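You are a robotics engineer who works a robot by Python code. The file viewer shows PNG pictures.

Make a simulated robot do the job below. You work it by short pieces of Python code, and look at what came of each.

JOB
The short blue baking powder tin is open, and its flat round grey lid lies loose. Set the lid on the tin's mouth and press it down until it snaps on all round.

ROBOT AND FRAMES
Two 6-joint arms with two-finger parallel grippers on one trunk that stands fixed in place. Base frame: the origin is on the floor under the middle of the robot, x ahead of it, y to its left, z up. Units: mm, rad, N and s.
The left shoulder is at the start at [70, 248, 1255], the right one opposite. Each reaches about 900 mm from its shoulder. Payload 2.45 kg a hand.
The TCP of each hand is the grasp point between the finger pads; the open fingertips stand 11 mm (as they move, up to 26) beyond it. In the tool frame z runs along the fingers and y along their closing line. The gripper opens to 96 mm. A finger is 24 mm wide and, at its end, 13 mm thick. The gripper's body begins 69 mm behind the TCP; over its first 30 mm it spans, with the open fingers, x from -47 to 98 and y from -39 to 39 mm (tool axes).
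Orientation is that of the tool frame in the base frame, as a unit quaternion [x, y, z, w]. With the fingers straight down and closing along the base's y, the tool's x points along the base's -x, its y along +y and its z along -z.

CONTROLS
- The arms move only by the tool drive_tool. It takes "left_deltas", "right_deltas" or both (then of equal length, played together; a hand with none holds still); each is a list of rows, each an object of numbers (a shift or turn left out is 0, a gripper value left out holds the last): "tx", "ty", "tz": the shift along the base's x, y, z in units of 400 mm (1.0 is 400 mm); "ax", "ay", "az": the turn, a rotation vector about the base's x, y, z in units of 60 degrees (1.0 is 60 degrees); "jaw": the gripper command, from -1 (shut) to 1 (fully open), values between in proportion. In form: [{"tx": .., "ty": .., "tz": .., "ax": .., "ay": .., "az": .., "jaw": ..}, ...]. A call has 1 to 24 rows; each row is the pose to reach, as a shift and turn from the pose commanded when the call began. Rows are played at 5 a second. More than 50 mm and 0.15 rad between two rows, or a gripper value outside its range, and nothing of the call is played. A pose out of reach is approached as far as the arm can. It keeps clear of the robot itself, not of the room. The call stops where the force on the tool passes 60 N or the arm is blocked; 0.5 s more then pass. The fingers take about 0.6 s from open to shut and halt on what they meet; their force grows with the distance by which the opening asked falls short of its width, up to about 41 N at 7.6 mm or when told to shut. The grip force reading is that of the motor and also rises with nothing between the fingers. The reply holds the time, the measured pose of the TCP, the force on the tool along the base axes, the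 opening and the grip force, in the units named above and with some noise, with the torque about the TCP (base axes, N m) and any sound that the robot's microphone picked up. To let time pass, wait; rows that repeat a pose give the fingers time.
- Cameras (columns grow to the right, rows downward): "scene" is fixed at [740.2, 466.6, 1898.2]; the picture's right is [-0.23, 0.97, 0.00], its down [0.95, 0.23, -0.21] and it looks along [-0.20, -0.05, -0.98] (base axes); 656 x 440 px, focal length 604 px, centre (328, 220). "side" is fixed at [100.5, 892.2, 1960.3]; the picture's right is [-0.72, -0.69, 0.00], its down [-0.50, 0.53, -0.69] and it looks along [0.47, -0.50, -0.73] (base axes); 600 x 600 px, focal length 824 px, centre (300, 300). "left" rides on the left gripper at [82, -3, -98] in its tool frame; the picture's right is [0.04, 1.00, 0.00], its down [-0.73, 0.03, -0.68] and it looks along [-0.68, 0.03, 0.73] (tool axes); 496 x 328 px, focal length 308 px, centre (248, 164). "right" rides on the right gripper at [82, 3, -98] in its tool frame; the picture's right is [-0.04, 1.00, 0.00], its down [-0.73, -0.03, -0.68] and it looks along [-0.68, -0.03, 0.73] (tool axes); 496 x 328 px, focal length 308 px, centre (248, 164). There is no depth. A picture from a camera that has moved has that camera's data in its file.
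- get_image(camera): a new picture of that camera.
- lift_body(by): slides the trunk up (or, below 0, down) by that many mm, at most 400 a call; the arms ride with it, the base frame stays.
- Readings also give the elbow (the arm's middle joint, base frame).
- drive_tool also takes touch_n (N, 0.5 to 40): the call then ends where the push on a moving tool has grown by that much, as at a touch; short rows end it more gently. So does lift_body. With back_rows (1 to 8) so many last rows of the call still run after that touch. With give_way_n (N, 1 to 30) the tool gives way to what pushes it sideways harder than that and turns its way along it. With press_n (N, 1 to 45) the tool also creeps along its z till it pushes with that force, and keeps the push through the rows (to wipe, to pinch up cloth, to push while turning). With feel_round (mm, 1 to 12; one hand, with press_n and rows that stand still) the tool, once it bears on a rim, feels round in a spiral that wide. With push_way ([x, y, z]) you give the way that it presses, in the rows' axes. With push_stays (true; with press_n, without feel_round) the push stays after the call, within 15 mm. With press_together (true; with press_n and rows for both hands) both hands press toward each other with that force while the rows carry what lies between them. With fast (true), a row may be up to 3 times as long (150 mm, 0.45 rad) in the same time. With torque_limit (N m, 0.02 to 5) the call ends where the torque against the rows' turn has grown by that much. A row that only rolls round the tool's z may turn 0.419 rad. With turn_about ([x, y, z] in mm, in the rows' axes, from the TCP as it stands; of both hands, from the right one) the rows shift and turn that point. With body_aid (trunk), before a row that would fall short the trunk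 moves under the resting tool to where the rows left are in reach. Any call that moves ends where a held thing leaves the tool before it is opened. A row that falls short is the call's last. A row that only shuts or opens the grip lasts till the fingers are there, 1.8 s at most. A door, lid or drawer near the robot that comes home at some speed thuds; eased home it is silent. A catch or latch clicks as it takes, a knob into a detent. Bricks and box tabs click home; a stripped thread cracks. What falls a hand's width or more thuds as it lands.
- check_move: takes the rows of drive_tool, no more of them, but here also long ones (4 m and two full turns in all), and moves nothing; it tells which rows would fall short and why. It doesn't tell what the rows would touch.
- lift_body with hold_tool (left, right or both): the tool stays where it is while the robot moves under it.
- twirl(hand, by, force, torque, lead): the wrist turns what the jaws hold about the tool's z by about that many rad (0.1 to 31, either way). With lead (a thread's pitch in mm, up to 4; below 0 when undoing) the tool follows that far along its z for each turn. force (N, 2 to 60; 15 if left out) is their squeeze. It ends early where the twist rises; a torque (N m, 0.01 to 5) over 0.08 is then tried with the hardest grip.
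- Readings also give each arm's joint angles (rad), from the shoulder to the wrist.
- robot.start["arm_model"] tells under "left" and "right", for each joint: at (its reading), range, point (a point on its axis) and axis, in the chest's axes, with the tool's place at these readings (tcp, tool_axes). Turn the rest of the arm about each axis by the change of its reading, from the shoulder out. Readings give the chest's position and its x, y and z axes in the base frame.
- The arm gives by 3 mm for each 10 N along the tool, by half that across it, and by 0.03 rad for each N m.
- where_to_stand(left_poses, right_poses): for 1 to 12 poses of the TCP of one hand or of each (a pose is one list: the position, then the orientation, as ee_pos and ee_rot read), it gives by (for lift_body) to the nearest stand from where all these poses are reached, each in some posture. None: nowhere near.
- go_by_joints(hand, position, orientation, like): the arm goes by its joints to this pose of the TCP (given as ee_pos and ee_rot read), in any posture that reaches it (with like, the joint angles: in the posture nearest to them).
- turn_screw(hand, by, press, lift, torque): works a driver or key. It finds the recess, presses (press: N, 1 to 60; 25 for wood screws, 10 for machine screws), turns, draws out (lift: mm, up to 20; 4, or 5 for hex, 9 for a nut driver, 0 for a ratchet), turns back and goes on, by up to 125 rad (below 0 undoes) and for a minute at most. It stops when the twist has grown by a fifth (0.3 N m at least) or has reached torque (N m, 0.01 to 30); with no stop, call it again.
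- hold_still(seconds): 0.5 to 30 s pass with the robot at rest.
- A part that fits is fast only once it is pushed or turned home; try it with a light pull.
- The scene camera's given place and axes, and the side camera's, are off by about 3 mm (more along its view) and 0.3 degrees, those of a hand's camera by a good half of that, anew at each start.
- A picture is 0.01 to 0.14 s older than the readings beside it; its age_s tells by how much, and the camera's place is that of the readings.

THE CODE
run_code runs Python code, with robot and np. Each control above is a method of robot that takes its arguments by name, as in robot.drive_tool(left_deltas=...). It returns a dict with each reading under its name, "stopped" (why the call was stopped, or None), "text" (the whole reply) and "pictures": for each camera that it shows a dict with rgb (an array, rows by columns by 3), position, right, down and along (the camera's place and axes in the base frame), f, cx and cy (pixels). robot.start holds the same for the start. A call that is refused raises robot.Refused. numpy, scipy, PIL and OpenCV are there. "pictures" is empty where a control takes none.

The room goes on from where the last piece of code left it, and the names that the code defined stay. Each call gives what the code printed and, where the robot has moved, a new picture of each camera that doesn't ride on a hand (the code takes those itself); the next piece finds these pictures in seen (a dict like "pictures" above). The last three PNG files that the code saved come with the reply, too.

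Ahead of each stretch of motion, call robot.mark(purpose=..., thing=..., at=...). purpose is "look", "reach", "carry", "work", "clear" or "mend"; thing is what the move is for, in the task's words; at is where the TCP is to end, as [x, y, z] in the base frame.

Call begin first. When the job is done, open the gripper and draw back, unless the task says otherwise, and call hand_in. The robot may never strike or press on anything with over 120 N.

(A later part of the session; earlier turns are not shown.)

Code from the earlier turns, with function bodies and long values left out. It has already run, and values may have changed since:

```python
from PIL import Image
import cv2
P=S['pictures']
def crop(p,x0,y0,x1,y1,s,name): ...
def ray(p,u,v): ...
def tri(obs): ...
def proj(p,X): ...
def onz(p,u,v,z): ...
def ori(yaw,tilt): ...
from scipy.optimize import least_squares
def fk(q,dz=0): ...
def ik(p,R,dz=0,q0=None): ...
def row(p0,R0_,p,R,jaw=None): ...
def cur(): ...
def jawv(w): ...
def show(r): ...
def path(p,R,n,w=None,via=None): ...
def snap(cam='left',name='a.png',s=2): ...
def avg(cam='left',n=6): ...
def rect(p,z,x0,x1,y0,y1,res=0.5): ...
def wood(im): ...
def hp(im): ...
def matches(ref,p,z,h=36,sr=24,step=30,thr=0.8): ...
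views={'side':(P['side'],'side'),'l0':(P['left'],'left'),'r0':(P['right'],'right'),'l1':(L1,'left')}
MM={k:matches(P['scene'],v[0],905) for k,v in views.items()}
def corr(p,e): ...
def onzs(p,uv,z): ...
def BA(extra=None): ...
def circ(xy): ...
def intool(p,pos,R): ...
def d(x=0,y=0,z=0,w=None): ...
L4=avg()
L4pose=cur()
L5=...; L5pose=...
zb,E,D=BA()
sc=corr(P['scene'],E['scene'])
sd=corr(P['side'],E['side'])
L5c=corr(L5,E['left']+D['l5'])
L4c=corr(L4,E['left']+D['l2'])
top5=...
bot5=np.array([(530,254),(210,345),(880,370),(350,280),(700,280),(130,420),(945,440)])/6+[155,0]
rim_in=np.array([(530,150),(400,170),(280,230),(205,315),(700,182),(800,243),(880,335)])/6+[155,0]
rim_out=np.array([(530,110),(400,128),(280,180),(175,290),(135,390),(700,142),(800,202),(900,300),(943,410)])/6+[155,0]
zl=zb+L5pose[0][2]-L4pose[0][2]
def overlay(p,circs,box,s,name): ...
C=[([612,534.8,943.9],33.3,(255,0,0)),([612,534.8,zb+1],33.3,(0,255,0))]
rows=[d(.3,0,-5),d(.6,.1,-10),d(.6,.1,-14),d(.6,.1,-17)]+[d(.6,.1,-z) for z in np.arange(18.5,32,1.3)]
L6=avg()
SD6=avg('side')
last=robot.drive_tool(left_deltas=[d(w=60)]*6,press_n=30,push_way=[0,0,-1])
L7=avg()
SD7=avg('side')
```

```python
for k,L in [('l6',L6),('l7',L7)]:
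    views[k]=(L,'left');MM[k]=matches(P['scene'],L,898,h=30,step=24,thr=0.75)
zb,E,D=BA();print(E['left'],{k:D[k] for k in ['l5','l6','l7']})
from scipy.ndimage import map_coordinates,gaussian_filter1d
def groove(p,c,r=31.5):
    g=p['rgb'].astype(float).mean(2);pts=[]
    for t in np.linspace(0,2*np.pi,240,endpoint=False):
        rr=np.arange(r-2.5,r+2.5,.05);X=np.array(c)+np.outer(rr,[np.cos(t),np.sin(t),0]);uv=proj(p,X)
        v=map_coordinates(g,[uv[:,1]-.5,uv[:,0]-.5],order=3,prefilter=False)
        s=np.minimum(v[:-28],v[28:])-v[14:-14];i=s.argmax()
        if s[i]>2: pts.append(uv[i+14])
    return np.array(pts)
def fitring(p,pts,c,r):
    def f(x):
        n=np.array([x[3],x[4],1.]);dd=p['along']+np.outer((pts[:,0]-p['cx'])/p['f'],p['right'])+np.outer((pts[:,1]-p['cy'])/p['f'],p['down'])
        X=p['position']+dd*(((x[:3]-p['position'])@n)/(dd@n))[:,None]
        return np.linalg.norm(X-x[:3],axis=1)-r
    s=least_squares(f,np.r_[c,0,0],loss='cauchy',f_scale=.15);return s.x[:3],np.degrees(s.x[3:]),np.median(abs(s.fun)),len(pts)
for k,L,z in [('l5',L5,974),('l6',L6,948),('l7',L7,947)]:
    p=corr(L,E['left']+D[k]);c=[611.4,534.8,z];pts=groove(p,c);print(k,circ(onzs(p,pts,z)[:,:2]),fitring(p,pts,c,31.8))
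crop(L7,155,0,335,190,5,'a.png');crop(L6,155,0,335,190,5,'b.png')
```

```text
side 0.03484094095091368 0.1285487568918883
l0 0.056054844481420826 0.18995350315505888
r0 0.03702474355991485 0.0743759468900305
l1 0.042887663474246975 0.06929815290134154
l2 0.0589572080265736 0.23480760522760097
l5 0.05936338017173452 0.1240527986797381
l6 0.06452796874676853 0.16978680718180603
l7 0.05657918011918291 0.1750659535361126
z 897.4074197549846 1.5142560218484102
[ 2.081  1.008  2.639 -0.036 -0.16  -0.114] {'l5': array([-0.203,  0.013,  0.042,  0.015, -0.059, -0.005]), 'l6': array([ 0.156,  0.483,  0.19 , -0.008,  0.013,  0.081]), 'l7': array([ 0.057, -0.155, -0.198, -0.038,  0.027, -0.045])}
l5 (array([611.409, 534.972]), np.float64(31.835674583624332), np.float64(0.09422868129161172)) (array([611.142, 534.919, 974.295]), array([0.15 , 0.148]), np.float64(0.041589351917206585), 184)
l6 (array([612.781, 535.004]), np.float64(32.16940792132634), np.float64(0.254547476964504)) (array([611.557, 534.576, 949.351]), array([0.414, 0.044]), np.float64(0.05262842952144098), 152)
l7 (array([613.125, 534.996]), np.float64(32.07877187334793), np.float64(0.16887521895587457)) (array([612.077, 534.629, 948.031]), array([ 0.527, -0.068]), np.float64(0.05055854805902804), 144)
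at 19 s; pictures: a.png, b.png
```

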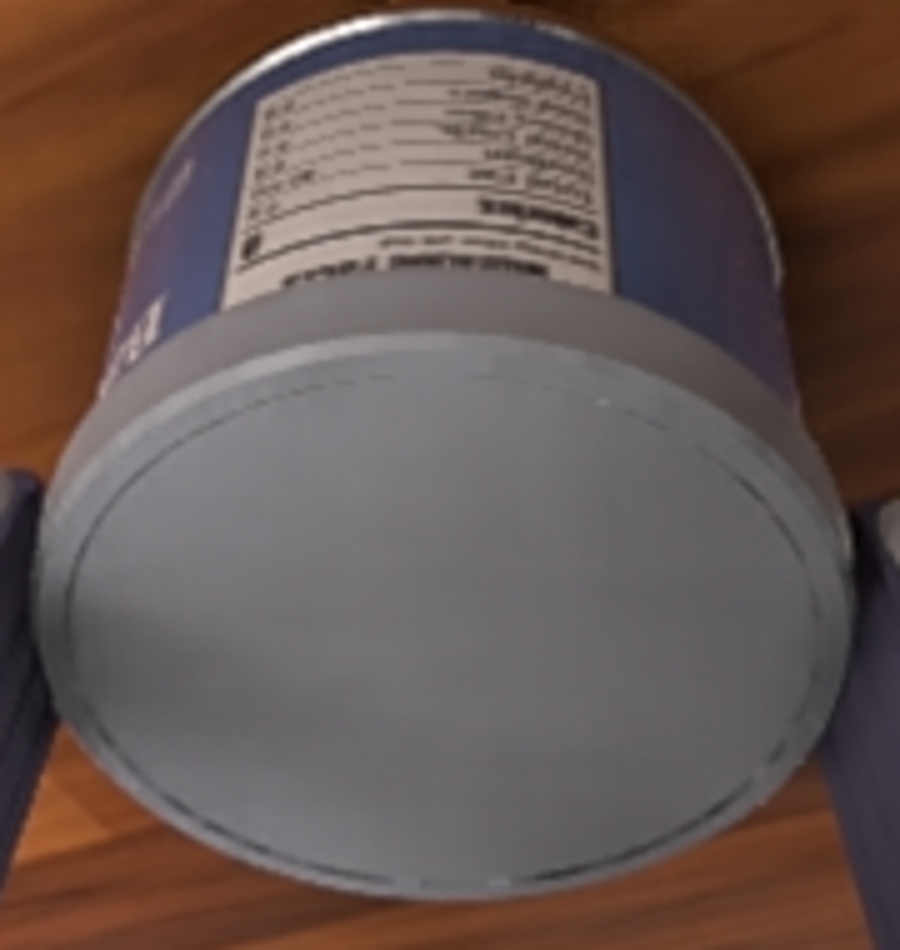

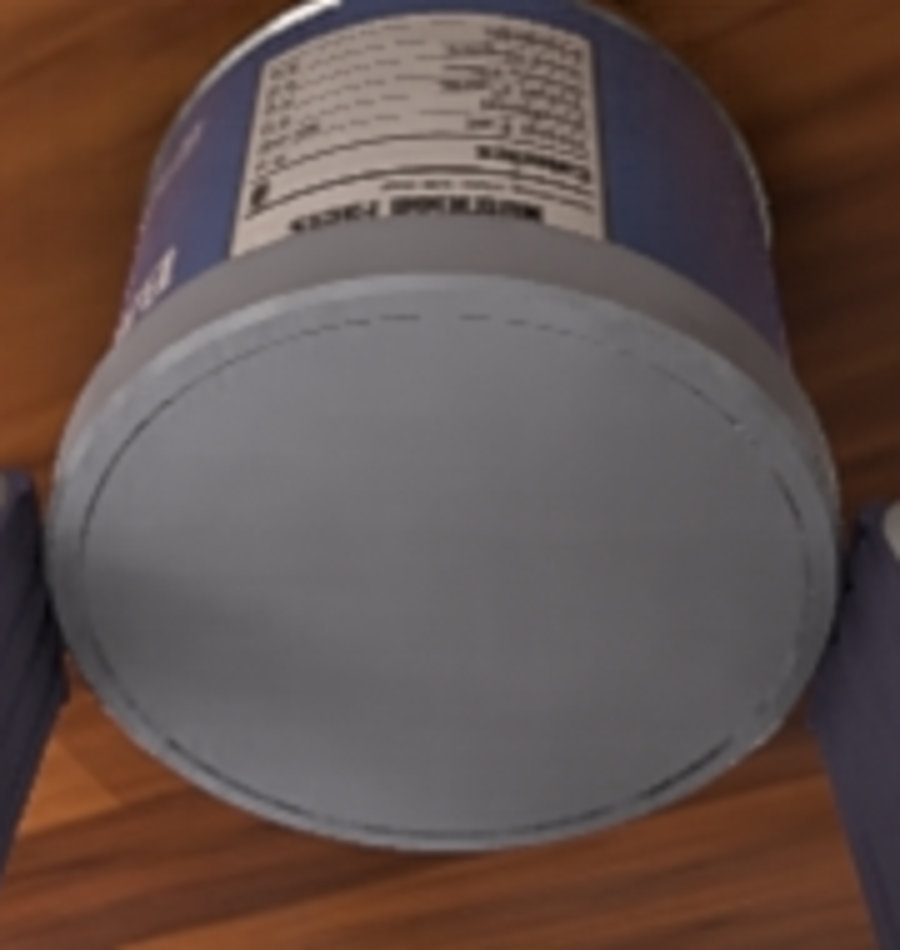

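```python
robot.mark(purpose='work',thing='grey lid',at=[608.5,534,965])
last=robot.drive_tool(left_deltas=[d(z=4),d(z=8),d(z=11),d(z=14)]);show(last)
L8=avg();L8pose=cur();crop(L8,155,0,335,190,5,'a.png')
SD8=avg('side');crop(SD8,175,430,265,525,10,'b.png')
```

```text
{'stopped': None, 'clock': 19.8, 'left_ee_pos': [608.2, 534.3, 958.2], 'left_ee_rot': [-0.153, 0.984, 0.013, 0.09], 'left_contact_force': [0.4, 0.2, -1.2], 'left_moment': [0.03, -0.03, -0.01], 'left_grip_width': 70.3, 'left_gripper_force': 37.2, 'left_joint angles': [2.337, 0.632, 0.0, 1.391, -0.588, -0.735, 0.206], 'chest position': [5.7, 3.4, 1145.0]}
["left joints allow a turn about the tool's z of: [3.142, -2.793]"]
at 20 s; pictures: scene, side, a.png, b.png
```

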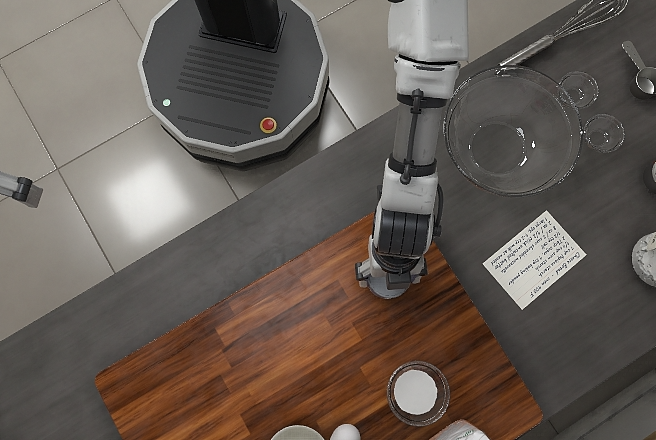

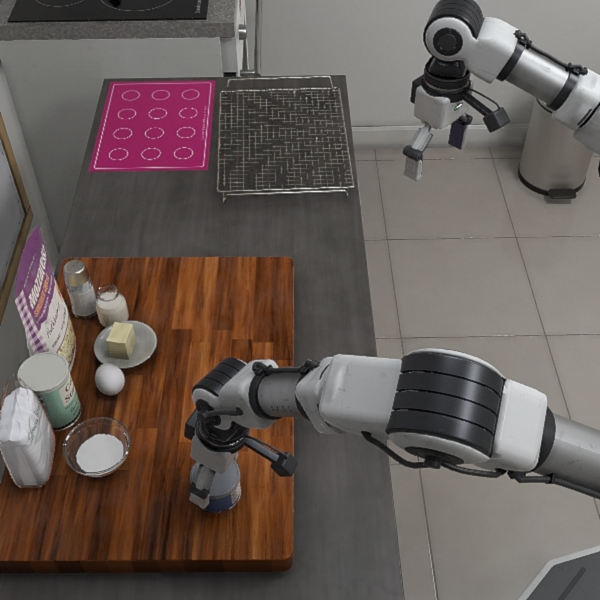

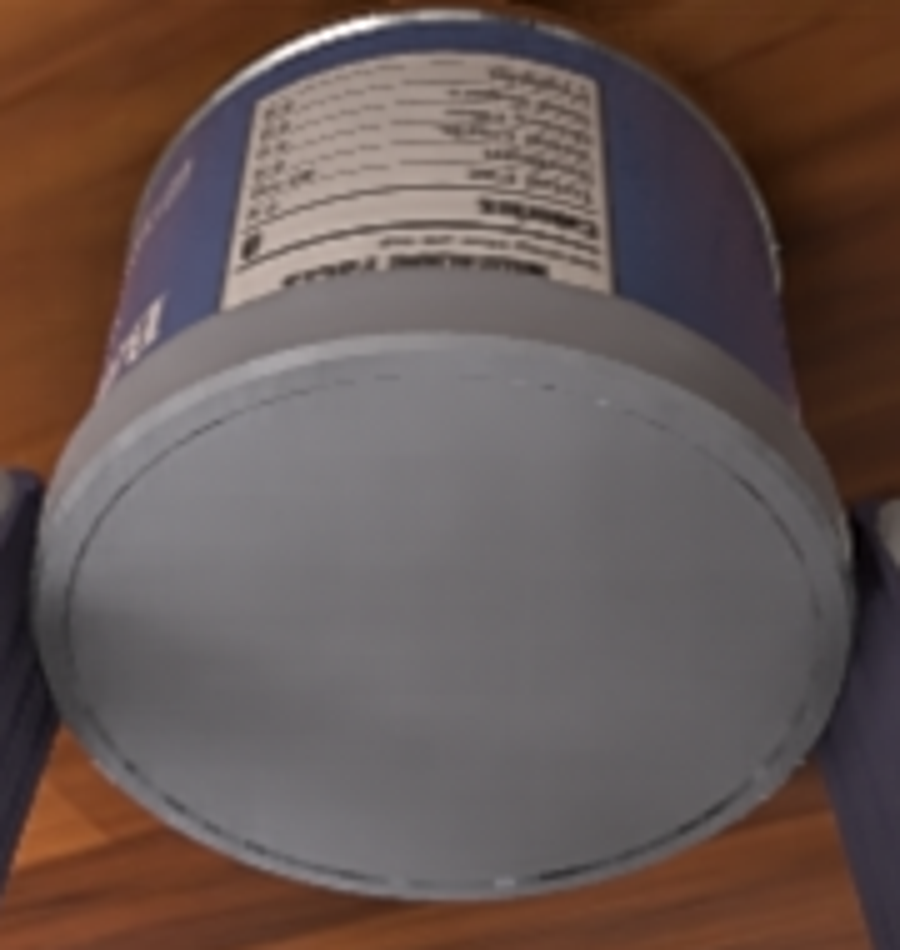

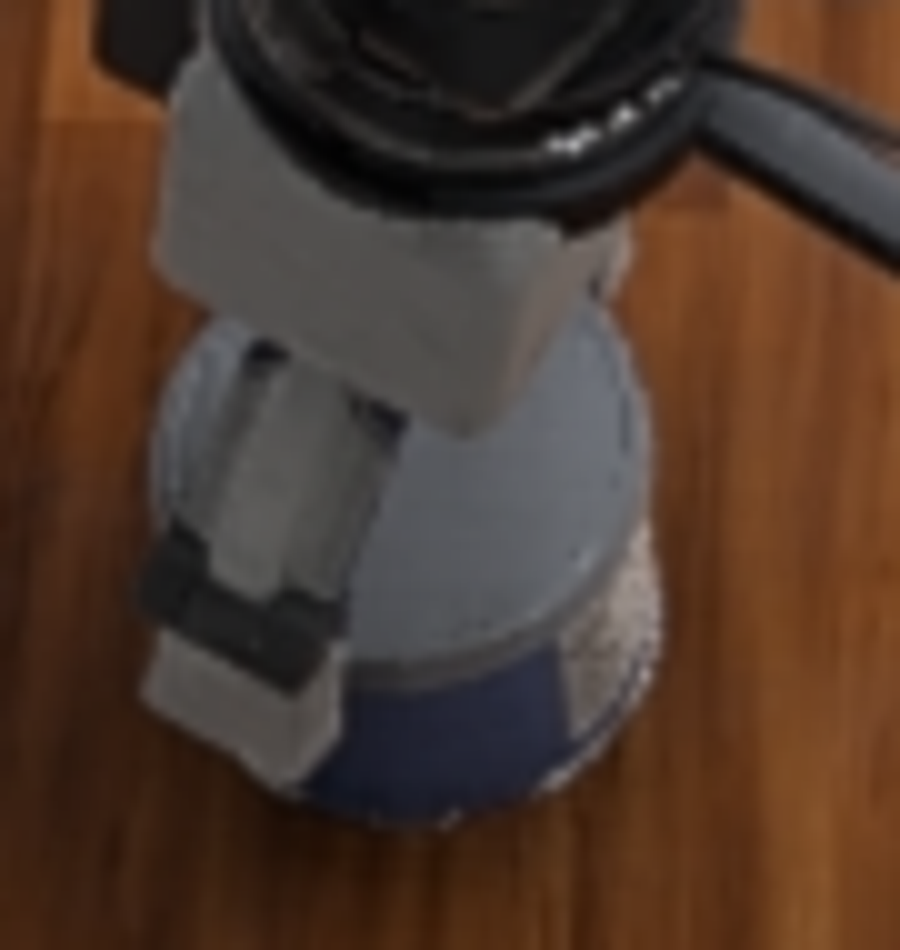

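```python
last=robot.drive_tool(left_deltas=[d(z=3),d(z=6)]);show(last)
L9=avg();L9pose=cur();crop(L9,155,0,335,190,5,'a.png')
SD9=avg('side');crop(SD9,175,430,265,525,10,'b.png')
```

```text
{'stopped': None, 'clock': 20.6, 'left_ee_pos': [608.7, 533.9, 963.9], 'left_ee_rot': [-0.153, 0.984, 0.013, 0.09], 'left_contact_force': [-0.3, 0.4, -1.2], 'left_moment': [-0.03, 0.01, 0.01], 'left_grip_width': 70.3, 'left_gripper_force': 36.4, 'left_joint angles': [2.349, 0.63, 0.0, 1.393, -0.59, -0.745, 0.209], 'chest position': [5.6, 3.3, 1145.1]}
["left joints allow a turn about the tool's z of: [3.142, -2.793]"]
at 21 s; pictures: scene, side, a.png, b.png
```

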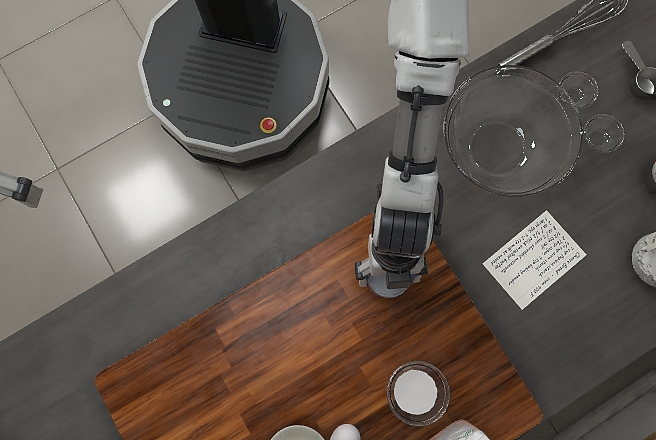

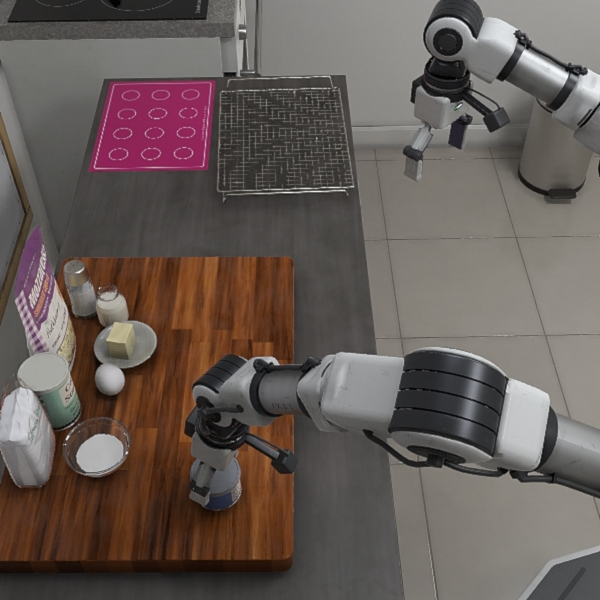

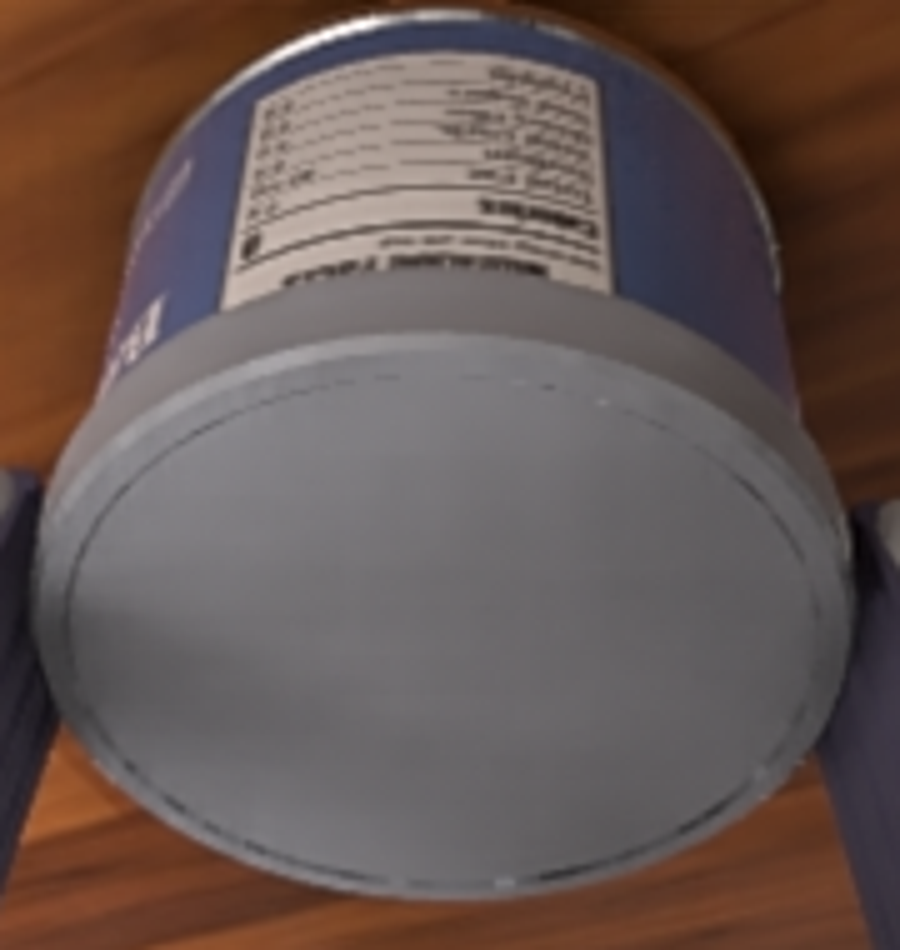

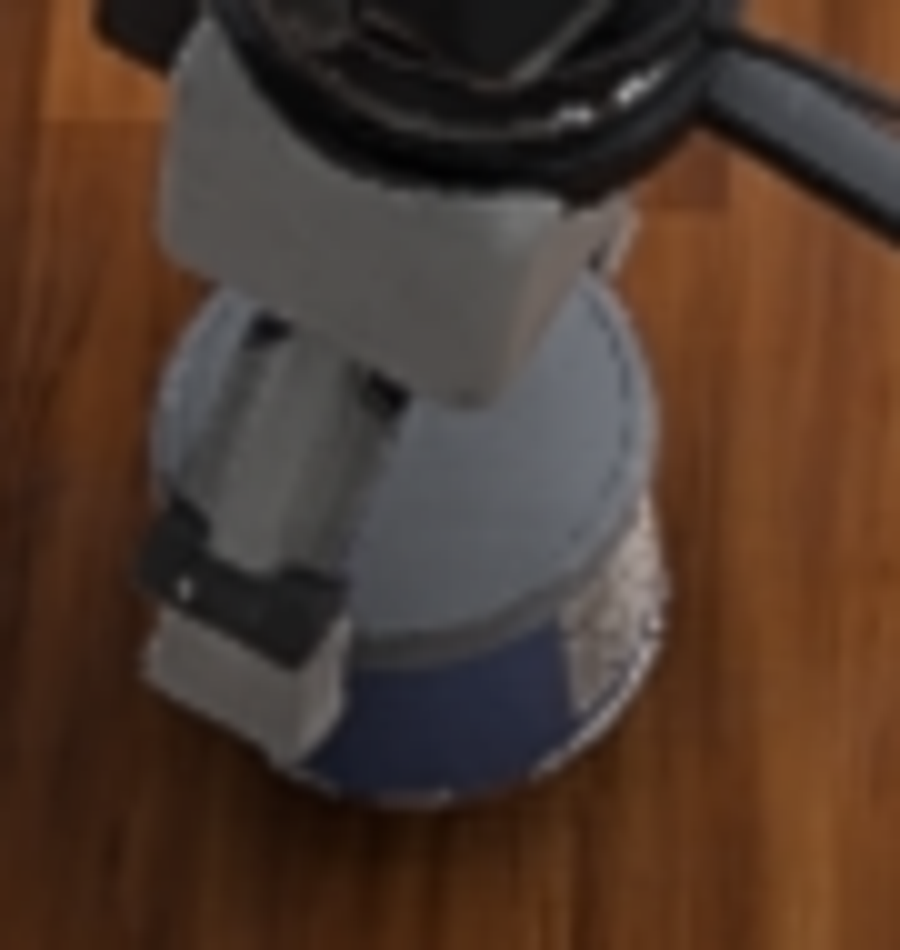

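```python
robot.mark(purpose='carry',thing='baking powder tin',at=[608.5,534,958])
last=robot.drive_tool(left_deltas=[d(z=-3),d(z=-5.3),d(z=-6.6)]);show(last)
robot.mark(purpose='clear',thing='grey lid',at=[560,490,1060])
last=robot.drive_tool(left_deltas=[d(w=92)]);show(last)
if last['left_grip_width']>85:
    p0,Ra=cur();rows=path([560,490,1060],Ra,8,w=96,via=p0+[0,0,75])
    c=robot.check_move(left_deltas=rows)['text'];print(c)
    if 'every row' in c:
        last=robot.drive_tool(left_deltas=rows);show(last)
L10=avg();Image.fromarray(L10['rgb']).resize((992,656),Image.BICUBIC).save('a.png')
SD10=avg('side');crop(SD10,175,430,265,525,10,'b.png')
```

```text
{'stopped': None, 'clock': 21.5, 'left_ee_pos': [609.4, 535.0, 958.8], 'left_ee_rot': [-0.153, 0.984, 0.013, 0.09], 'left_contact_force': [0.4, 0.0, 0.2], 'left_moment': [-0.01, -0.02, -0.03], 'left_grip_width': 70.3, 'left_gripper_force': 37.0, 'left_joint angles': [2.337, 0.632, 0.0, 1.391, -0.59, -0.735, 0.206], 'chest position': [5.7, 3.4, 1145.1]}
["left joints allow a turn about the tool's z of: [3.142, -2.793]"]
{'stopped': None, 'clock': 22.0, 'left_ee_pos': [609.2, 534.7, 958.6], 'left_ee_rot': [-0.153, 0.984, 0.013, 0.09], 'left_contact_force': [-0.6, 0.1, 0.4], 'left_moment': [-0.02, -0.01, -0.03], 'left_grip_width': 92.4, 'left_gripper_force': 0.0, 'left_joint angles': [2.337, 0.632, 0.0, 1.391, -0.588, -0.735, 0.206], 'chest position': [5.6, 3.2, 1145.1]}
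["left joints allow a turn about the tool's z of: [3.142, -2.793]"]
every row is in reach
{'stopped': None, 'clock': 24.0, 'left_ee_pos': [559.4, 488.5, 1059.3], 'left_ee_rot': [-0.152, 0.984, 0.013, 0.09], 'left_contact_force': [-0.4, -0.6, 0.4], 'left_moment': [0.0, 0.0, -0.03], 'left_grip_width': 95.2, 'left_gripper_force': 0.1, 'left_joint angles': [2.663, 0.627, 0.0, 1.635, -0.731, -0.866, 0.4], 'chest position': [5.3, 2.6, 1144.8]}
["left joints allow a turn about the tool's z of: [3.316, -2.618]"]
at 24 s; pictures: scene, side, a.png, b.png
```

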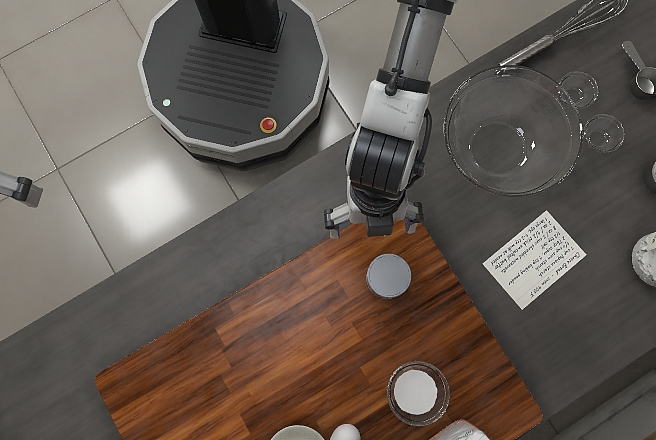

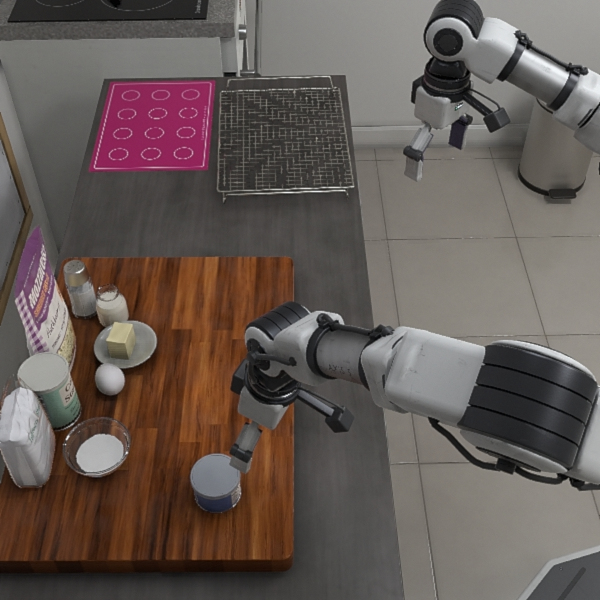

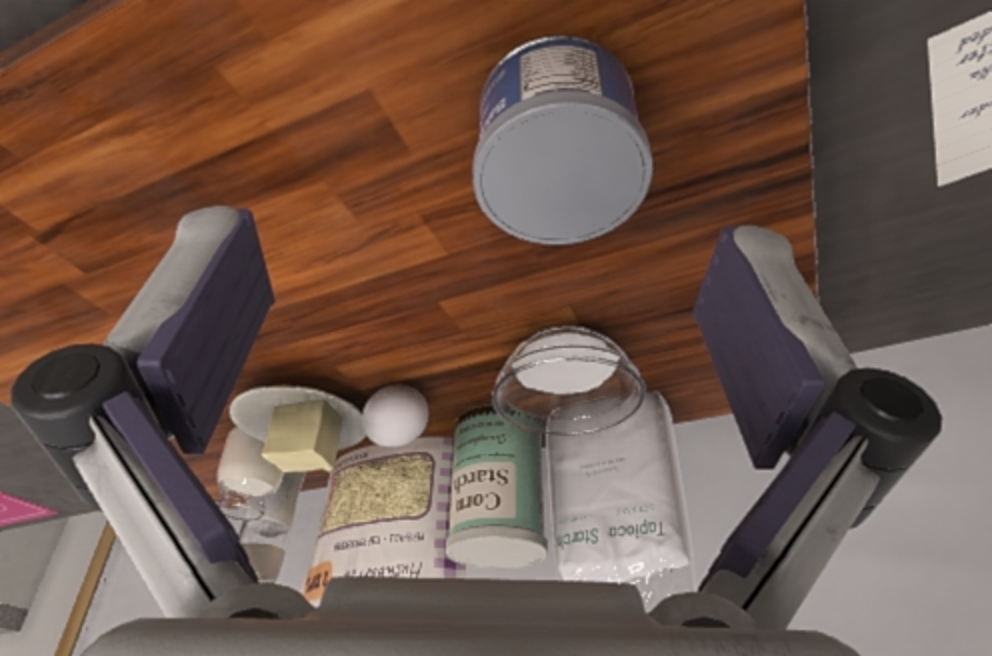

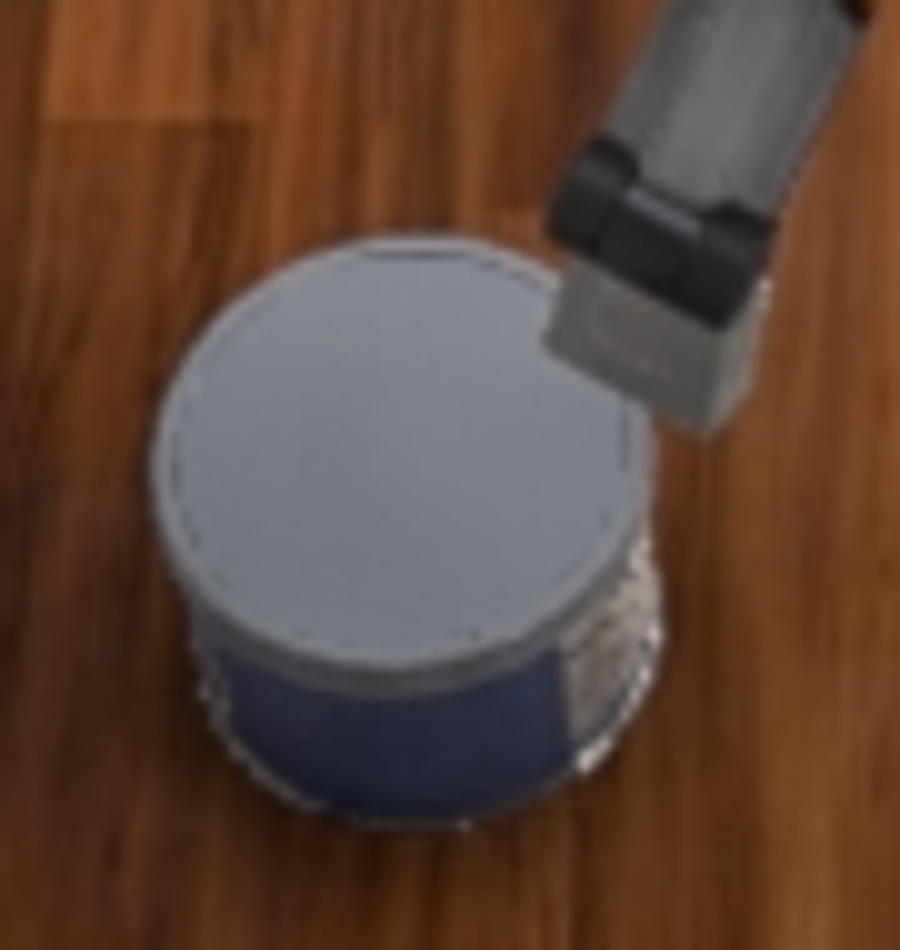

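```python
p=corr(L10,E['left']);c=[612.3,535,947.7];pts=groove(p,c);print(fitring(p,pts,c,31.8))
sc10=corr(avg('scene'),E['scene'])
C=[([612.3,535,947.3],35.2,(255,0,0)),([612.3,535,939.3],35.4,(0,255,0))]
overlay(sc10,C,(355,245,420,310),10,'a.png');overlay(corr(SD10,E['side']),C,(180,445,255,520),10,'b.png');overlay(p,C,(225,10,340,130),7,'c.png')
```

```text
(array([611.166, 534.922, 947.99 ]), array([ 0.275, -0.009]), np.float64(0.06102910717452659), 177)
at 24 s; pictures: a.png, b.png, c.png
```

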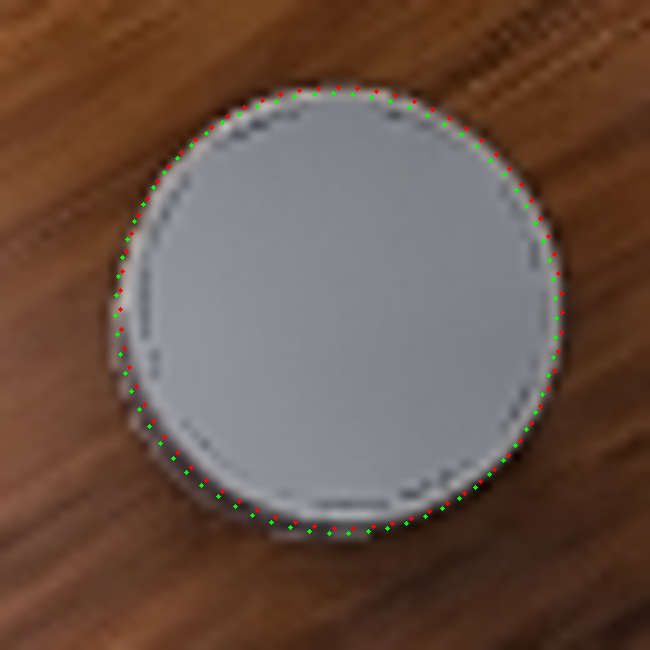

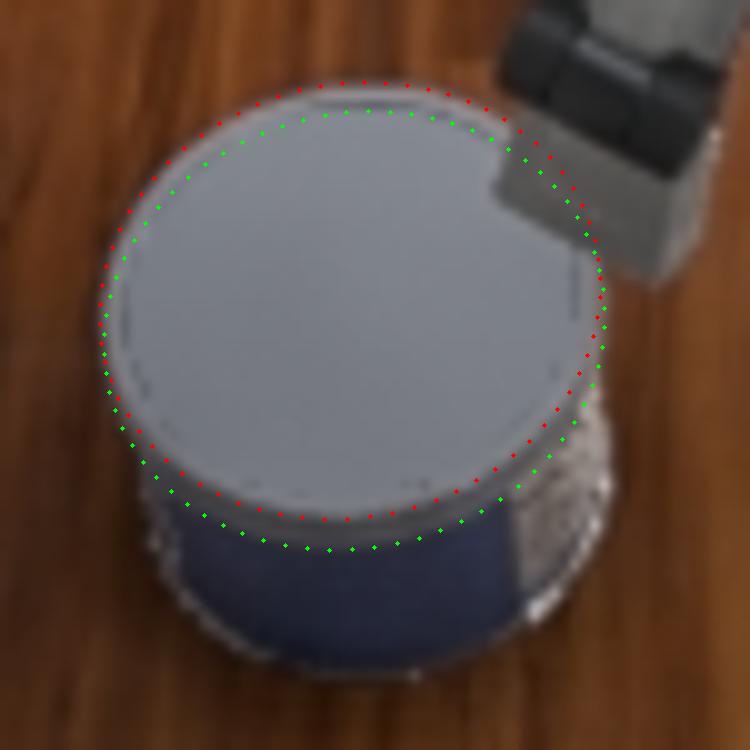

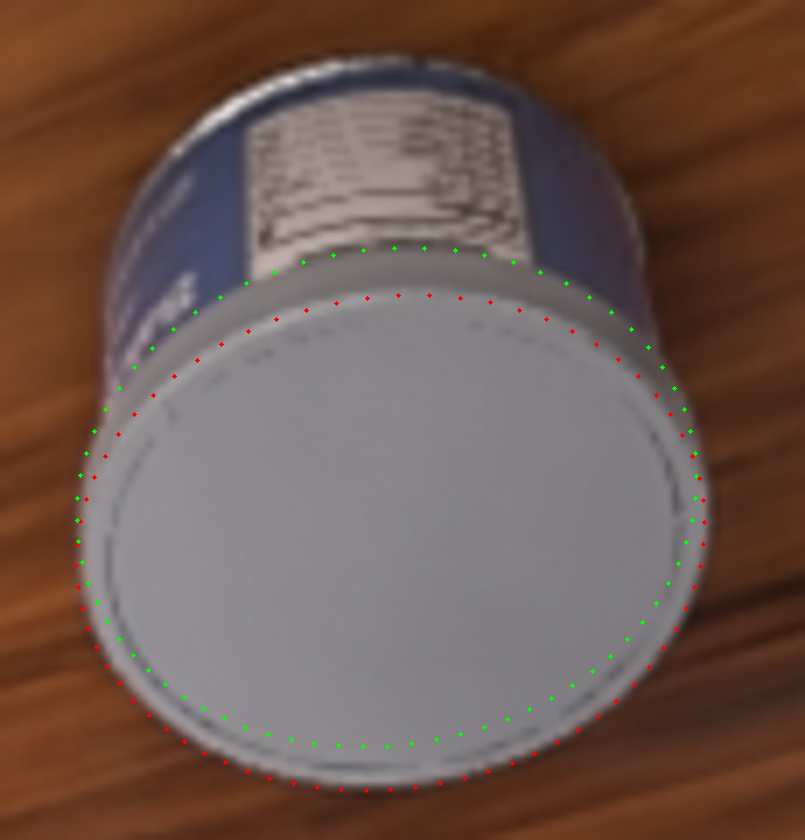

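Request:
hand_in()

```text
Handed in.
```

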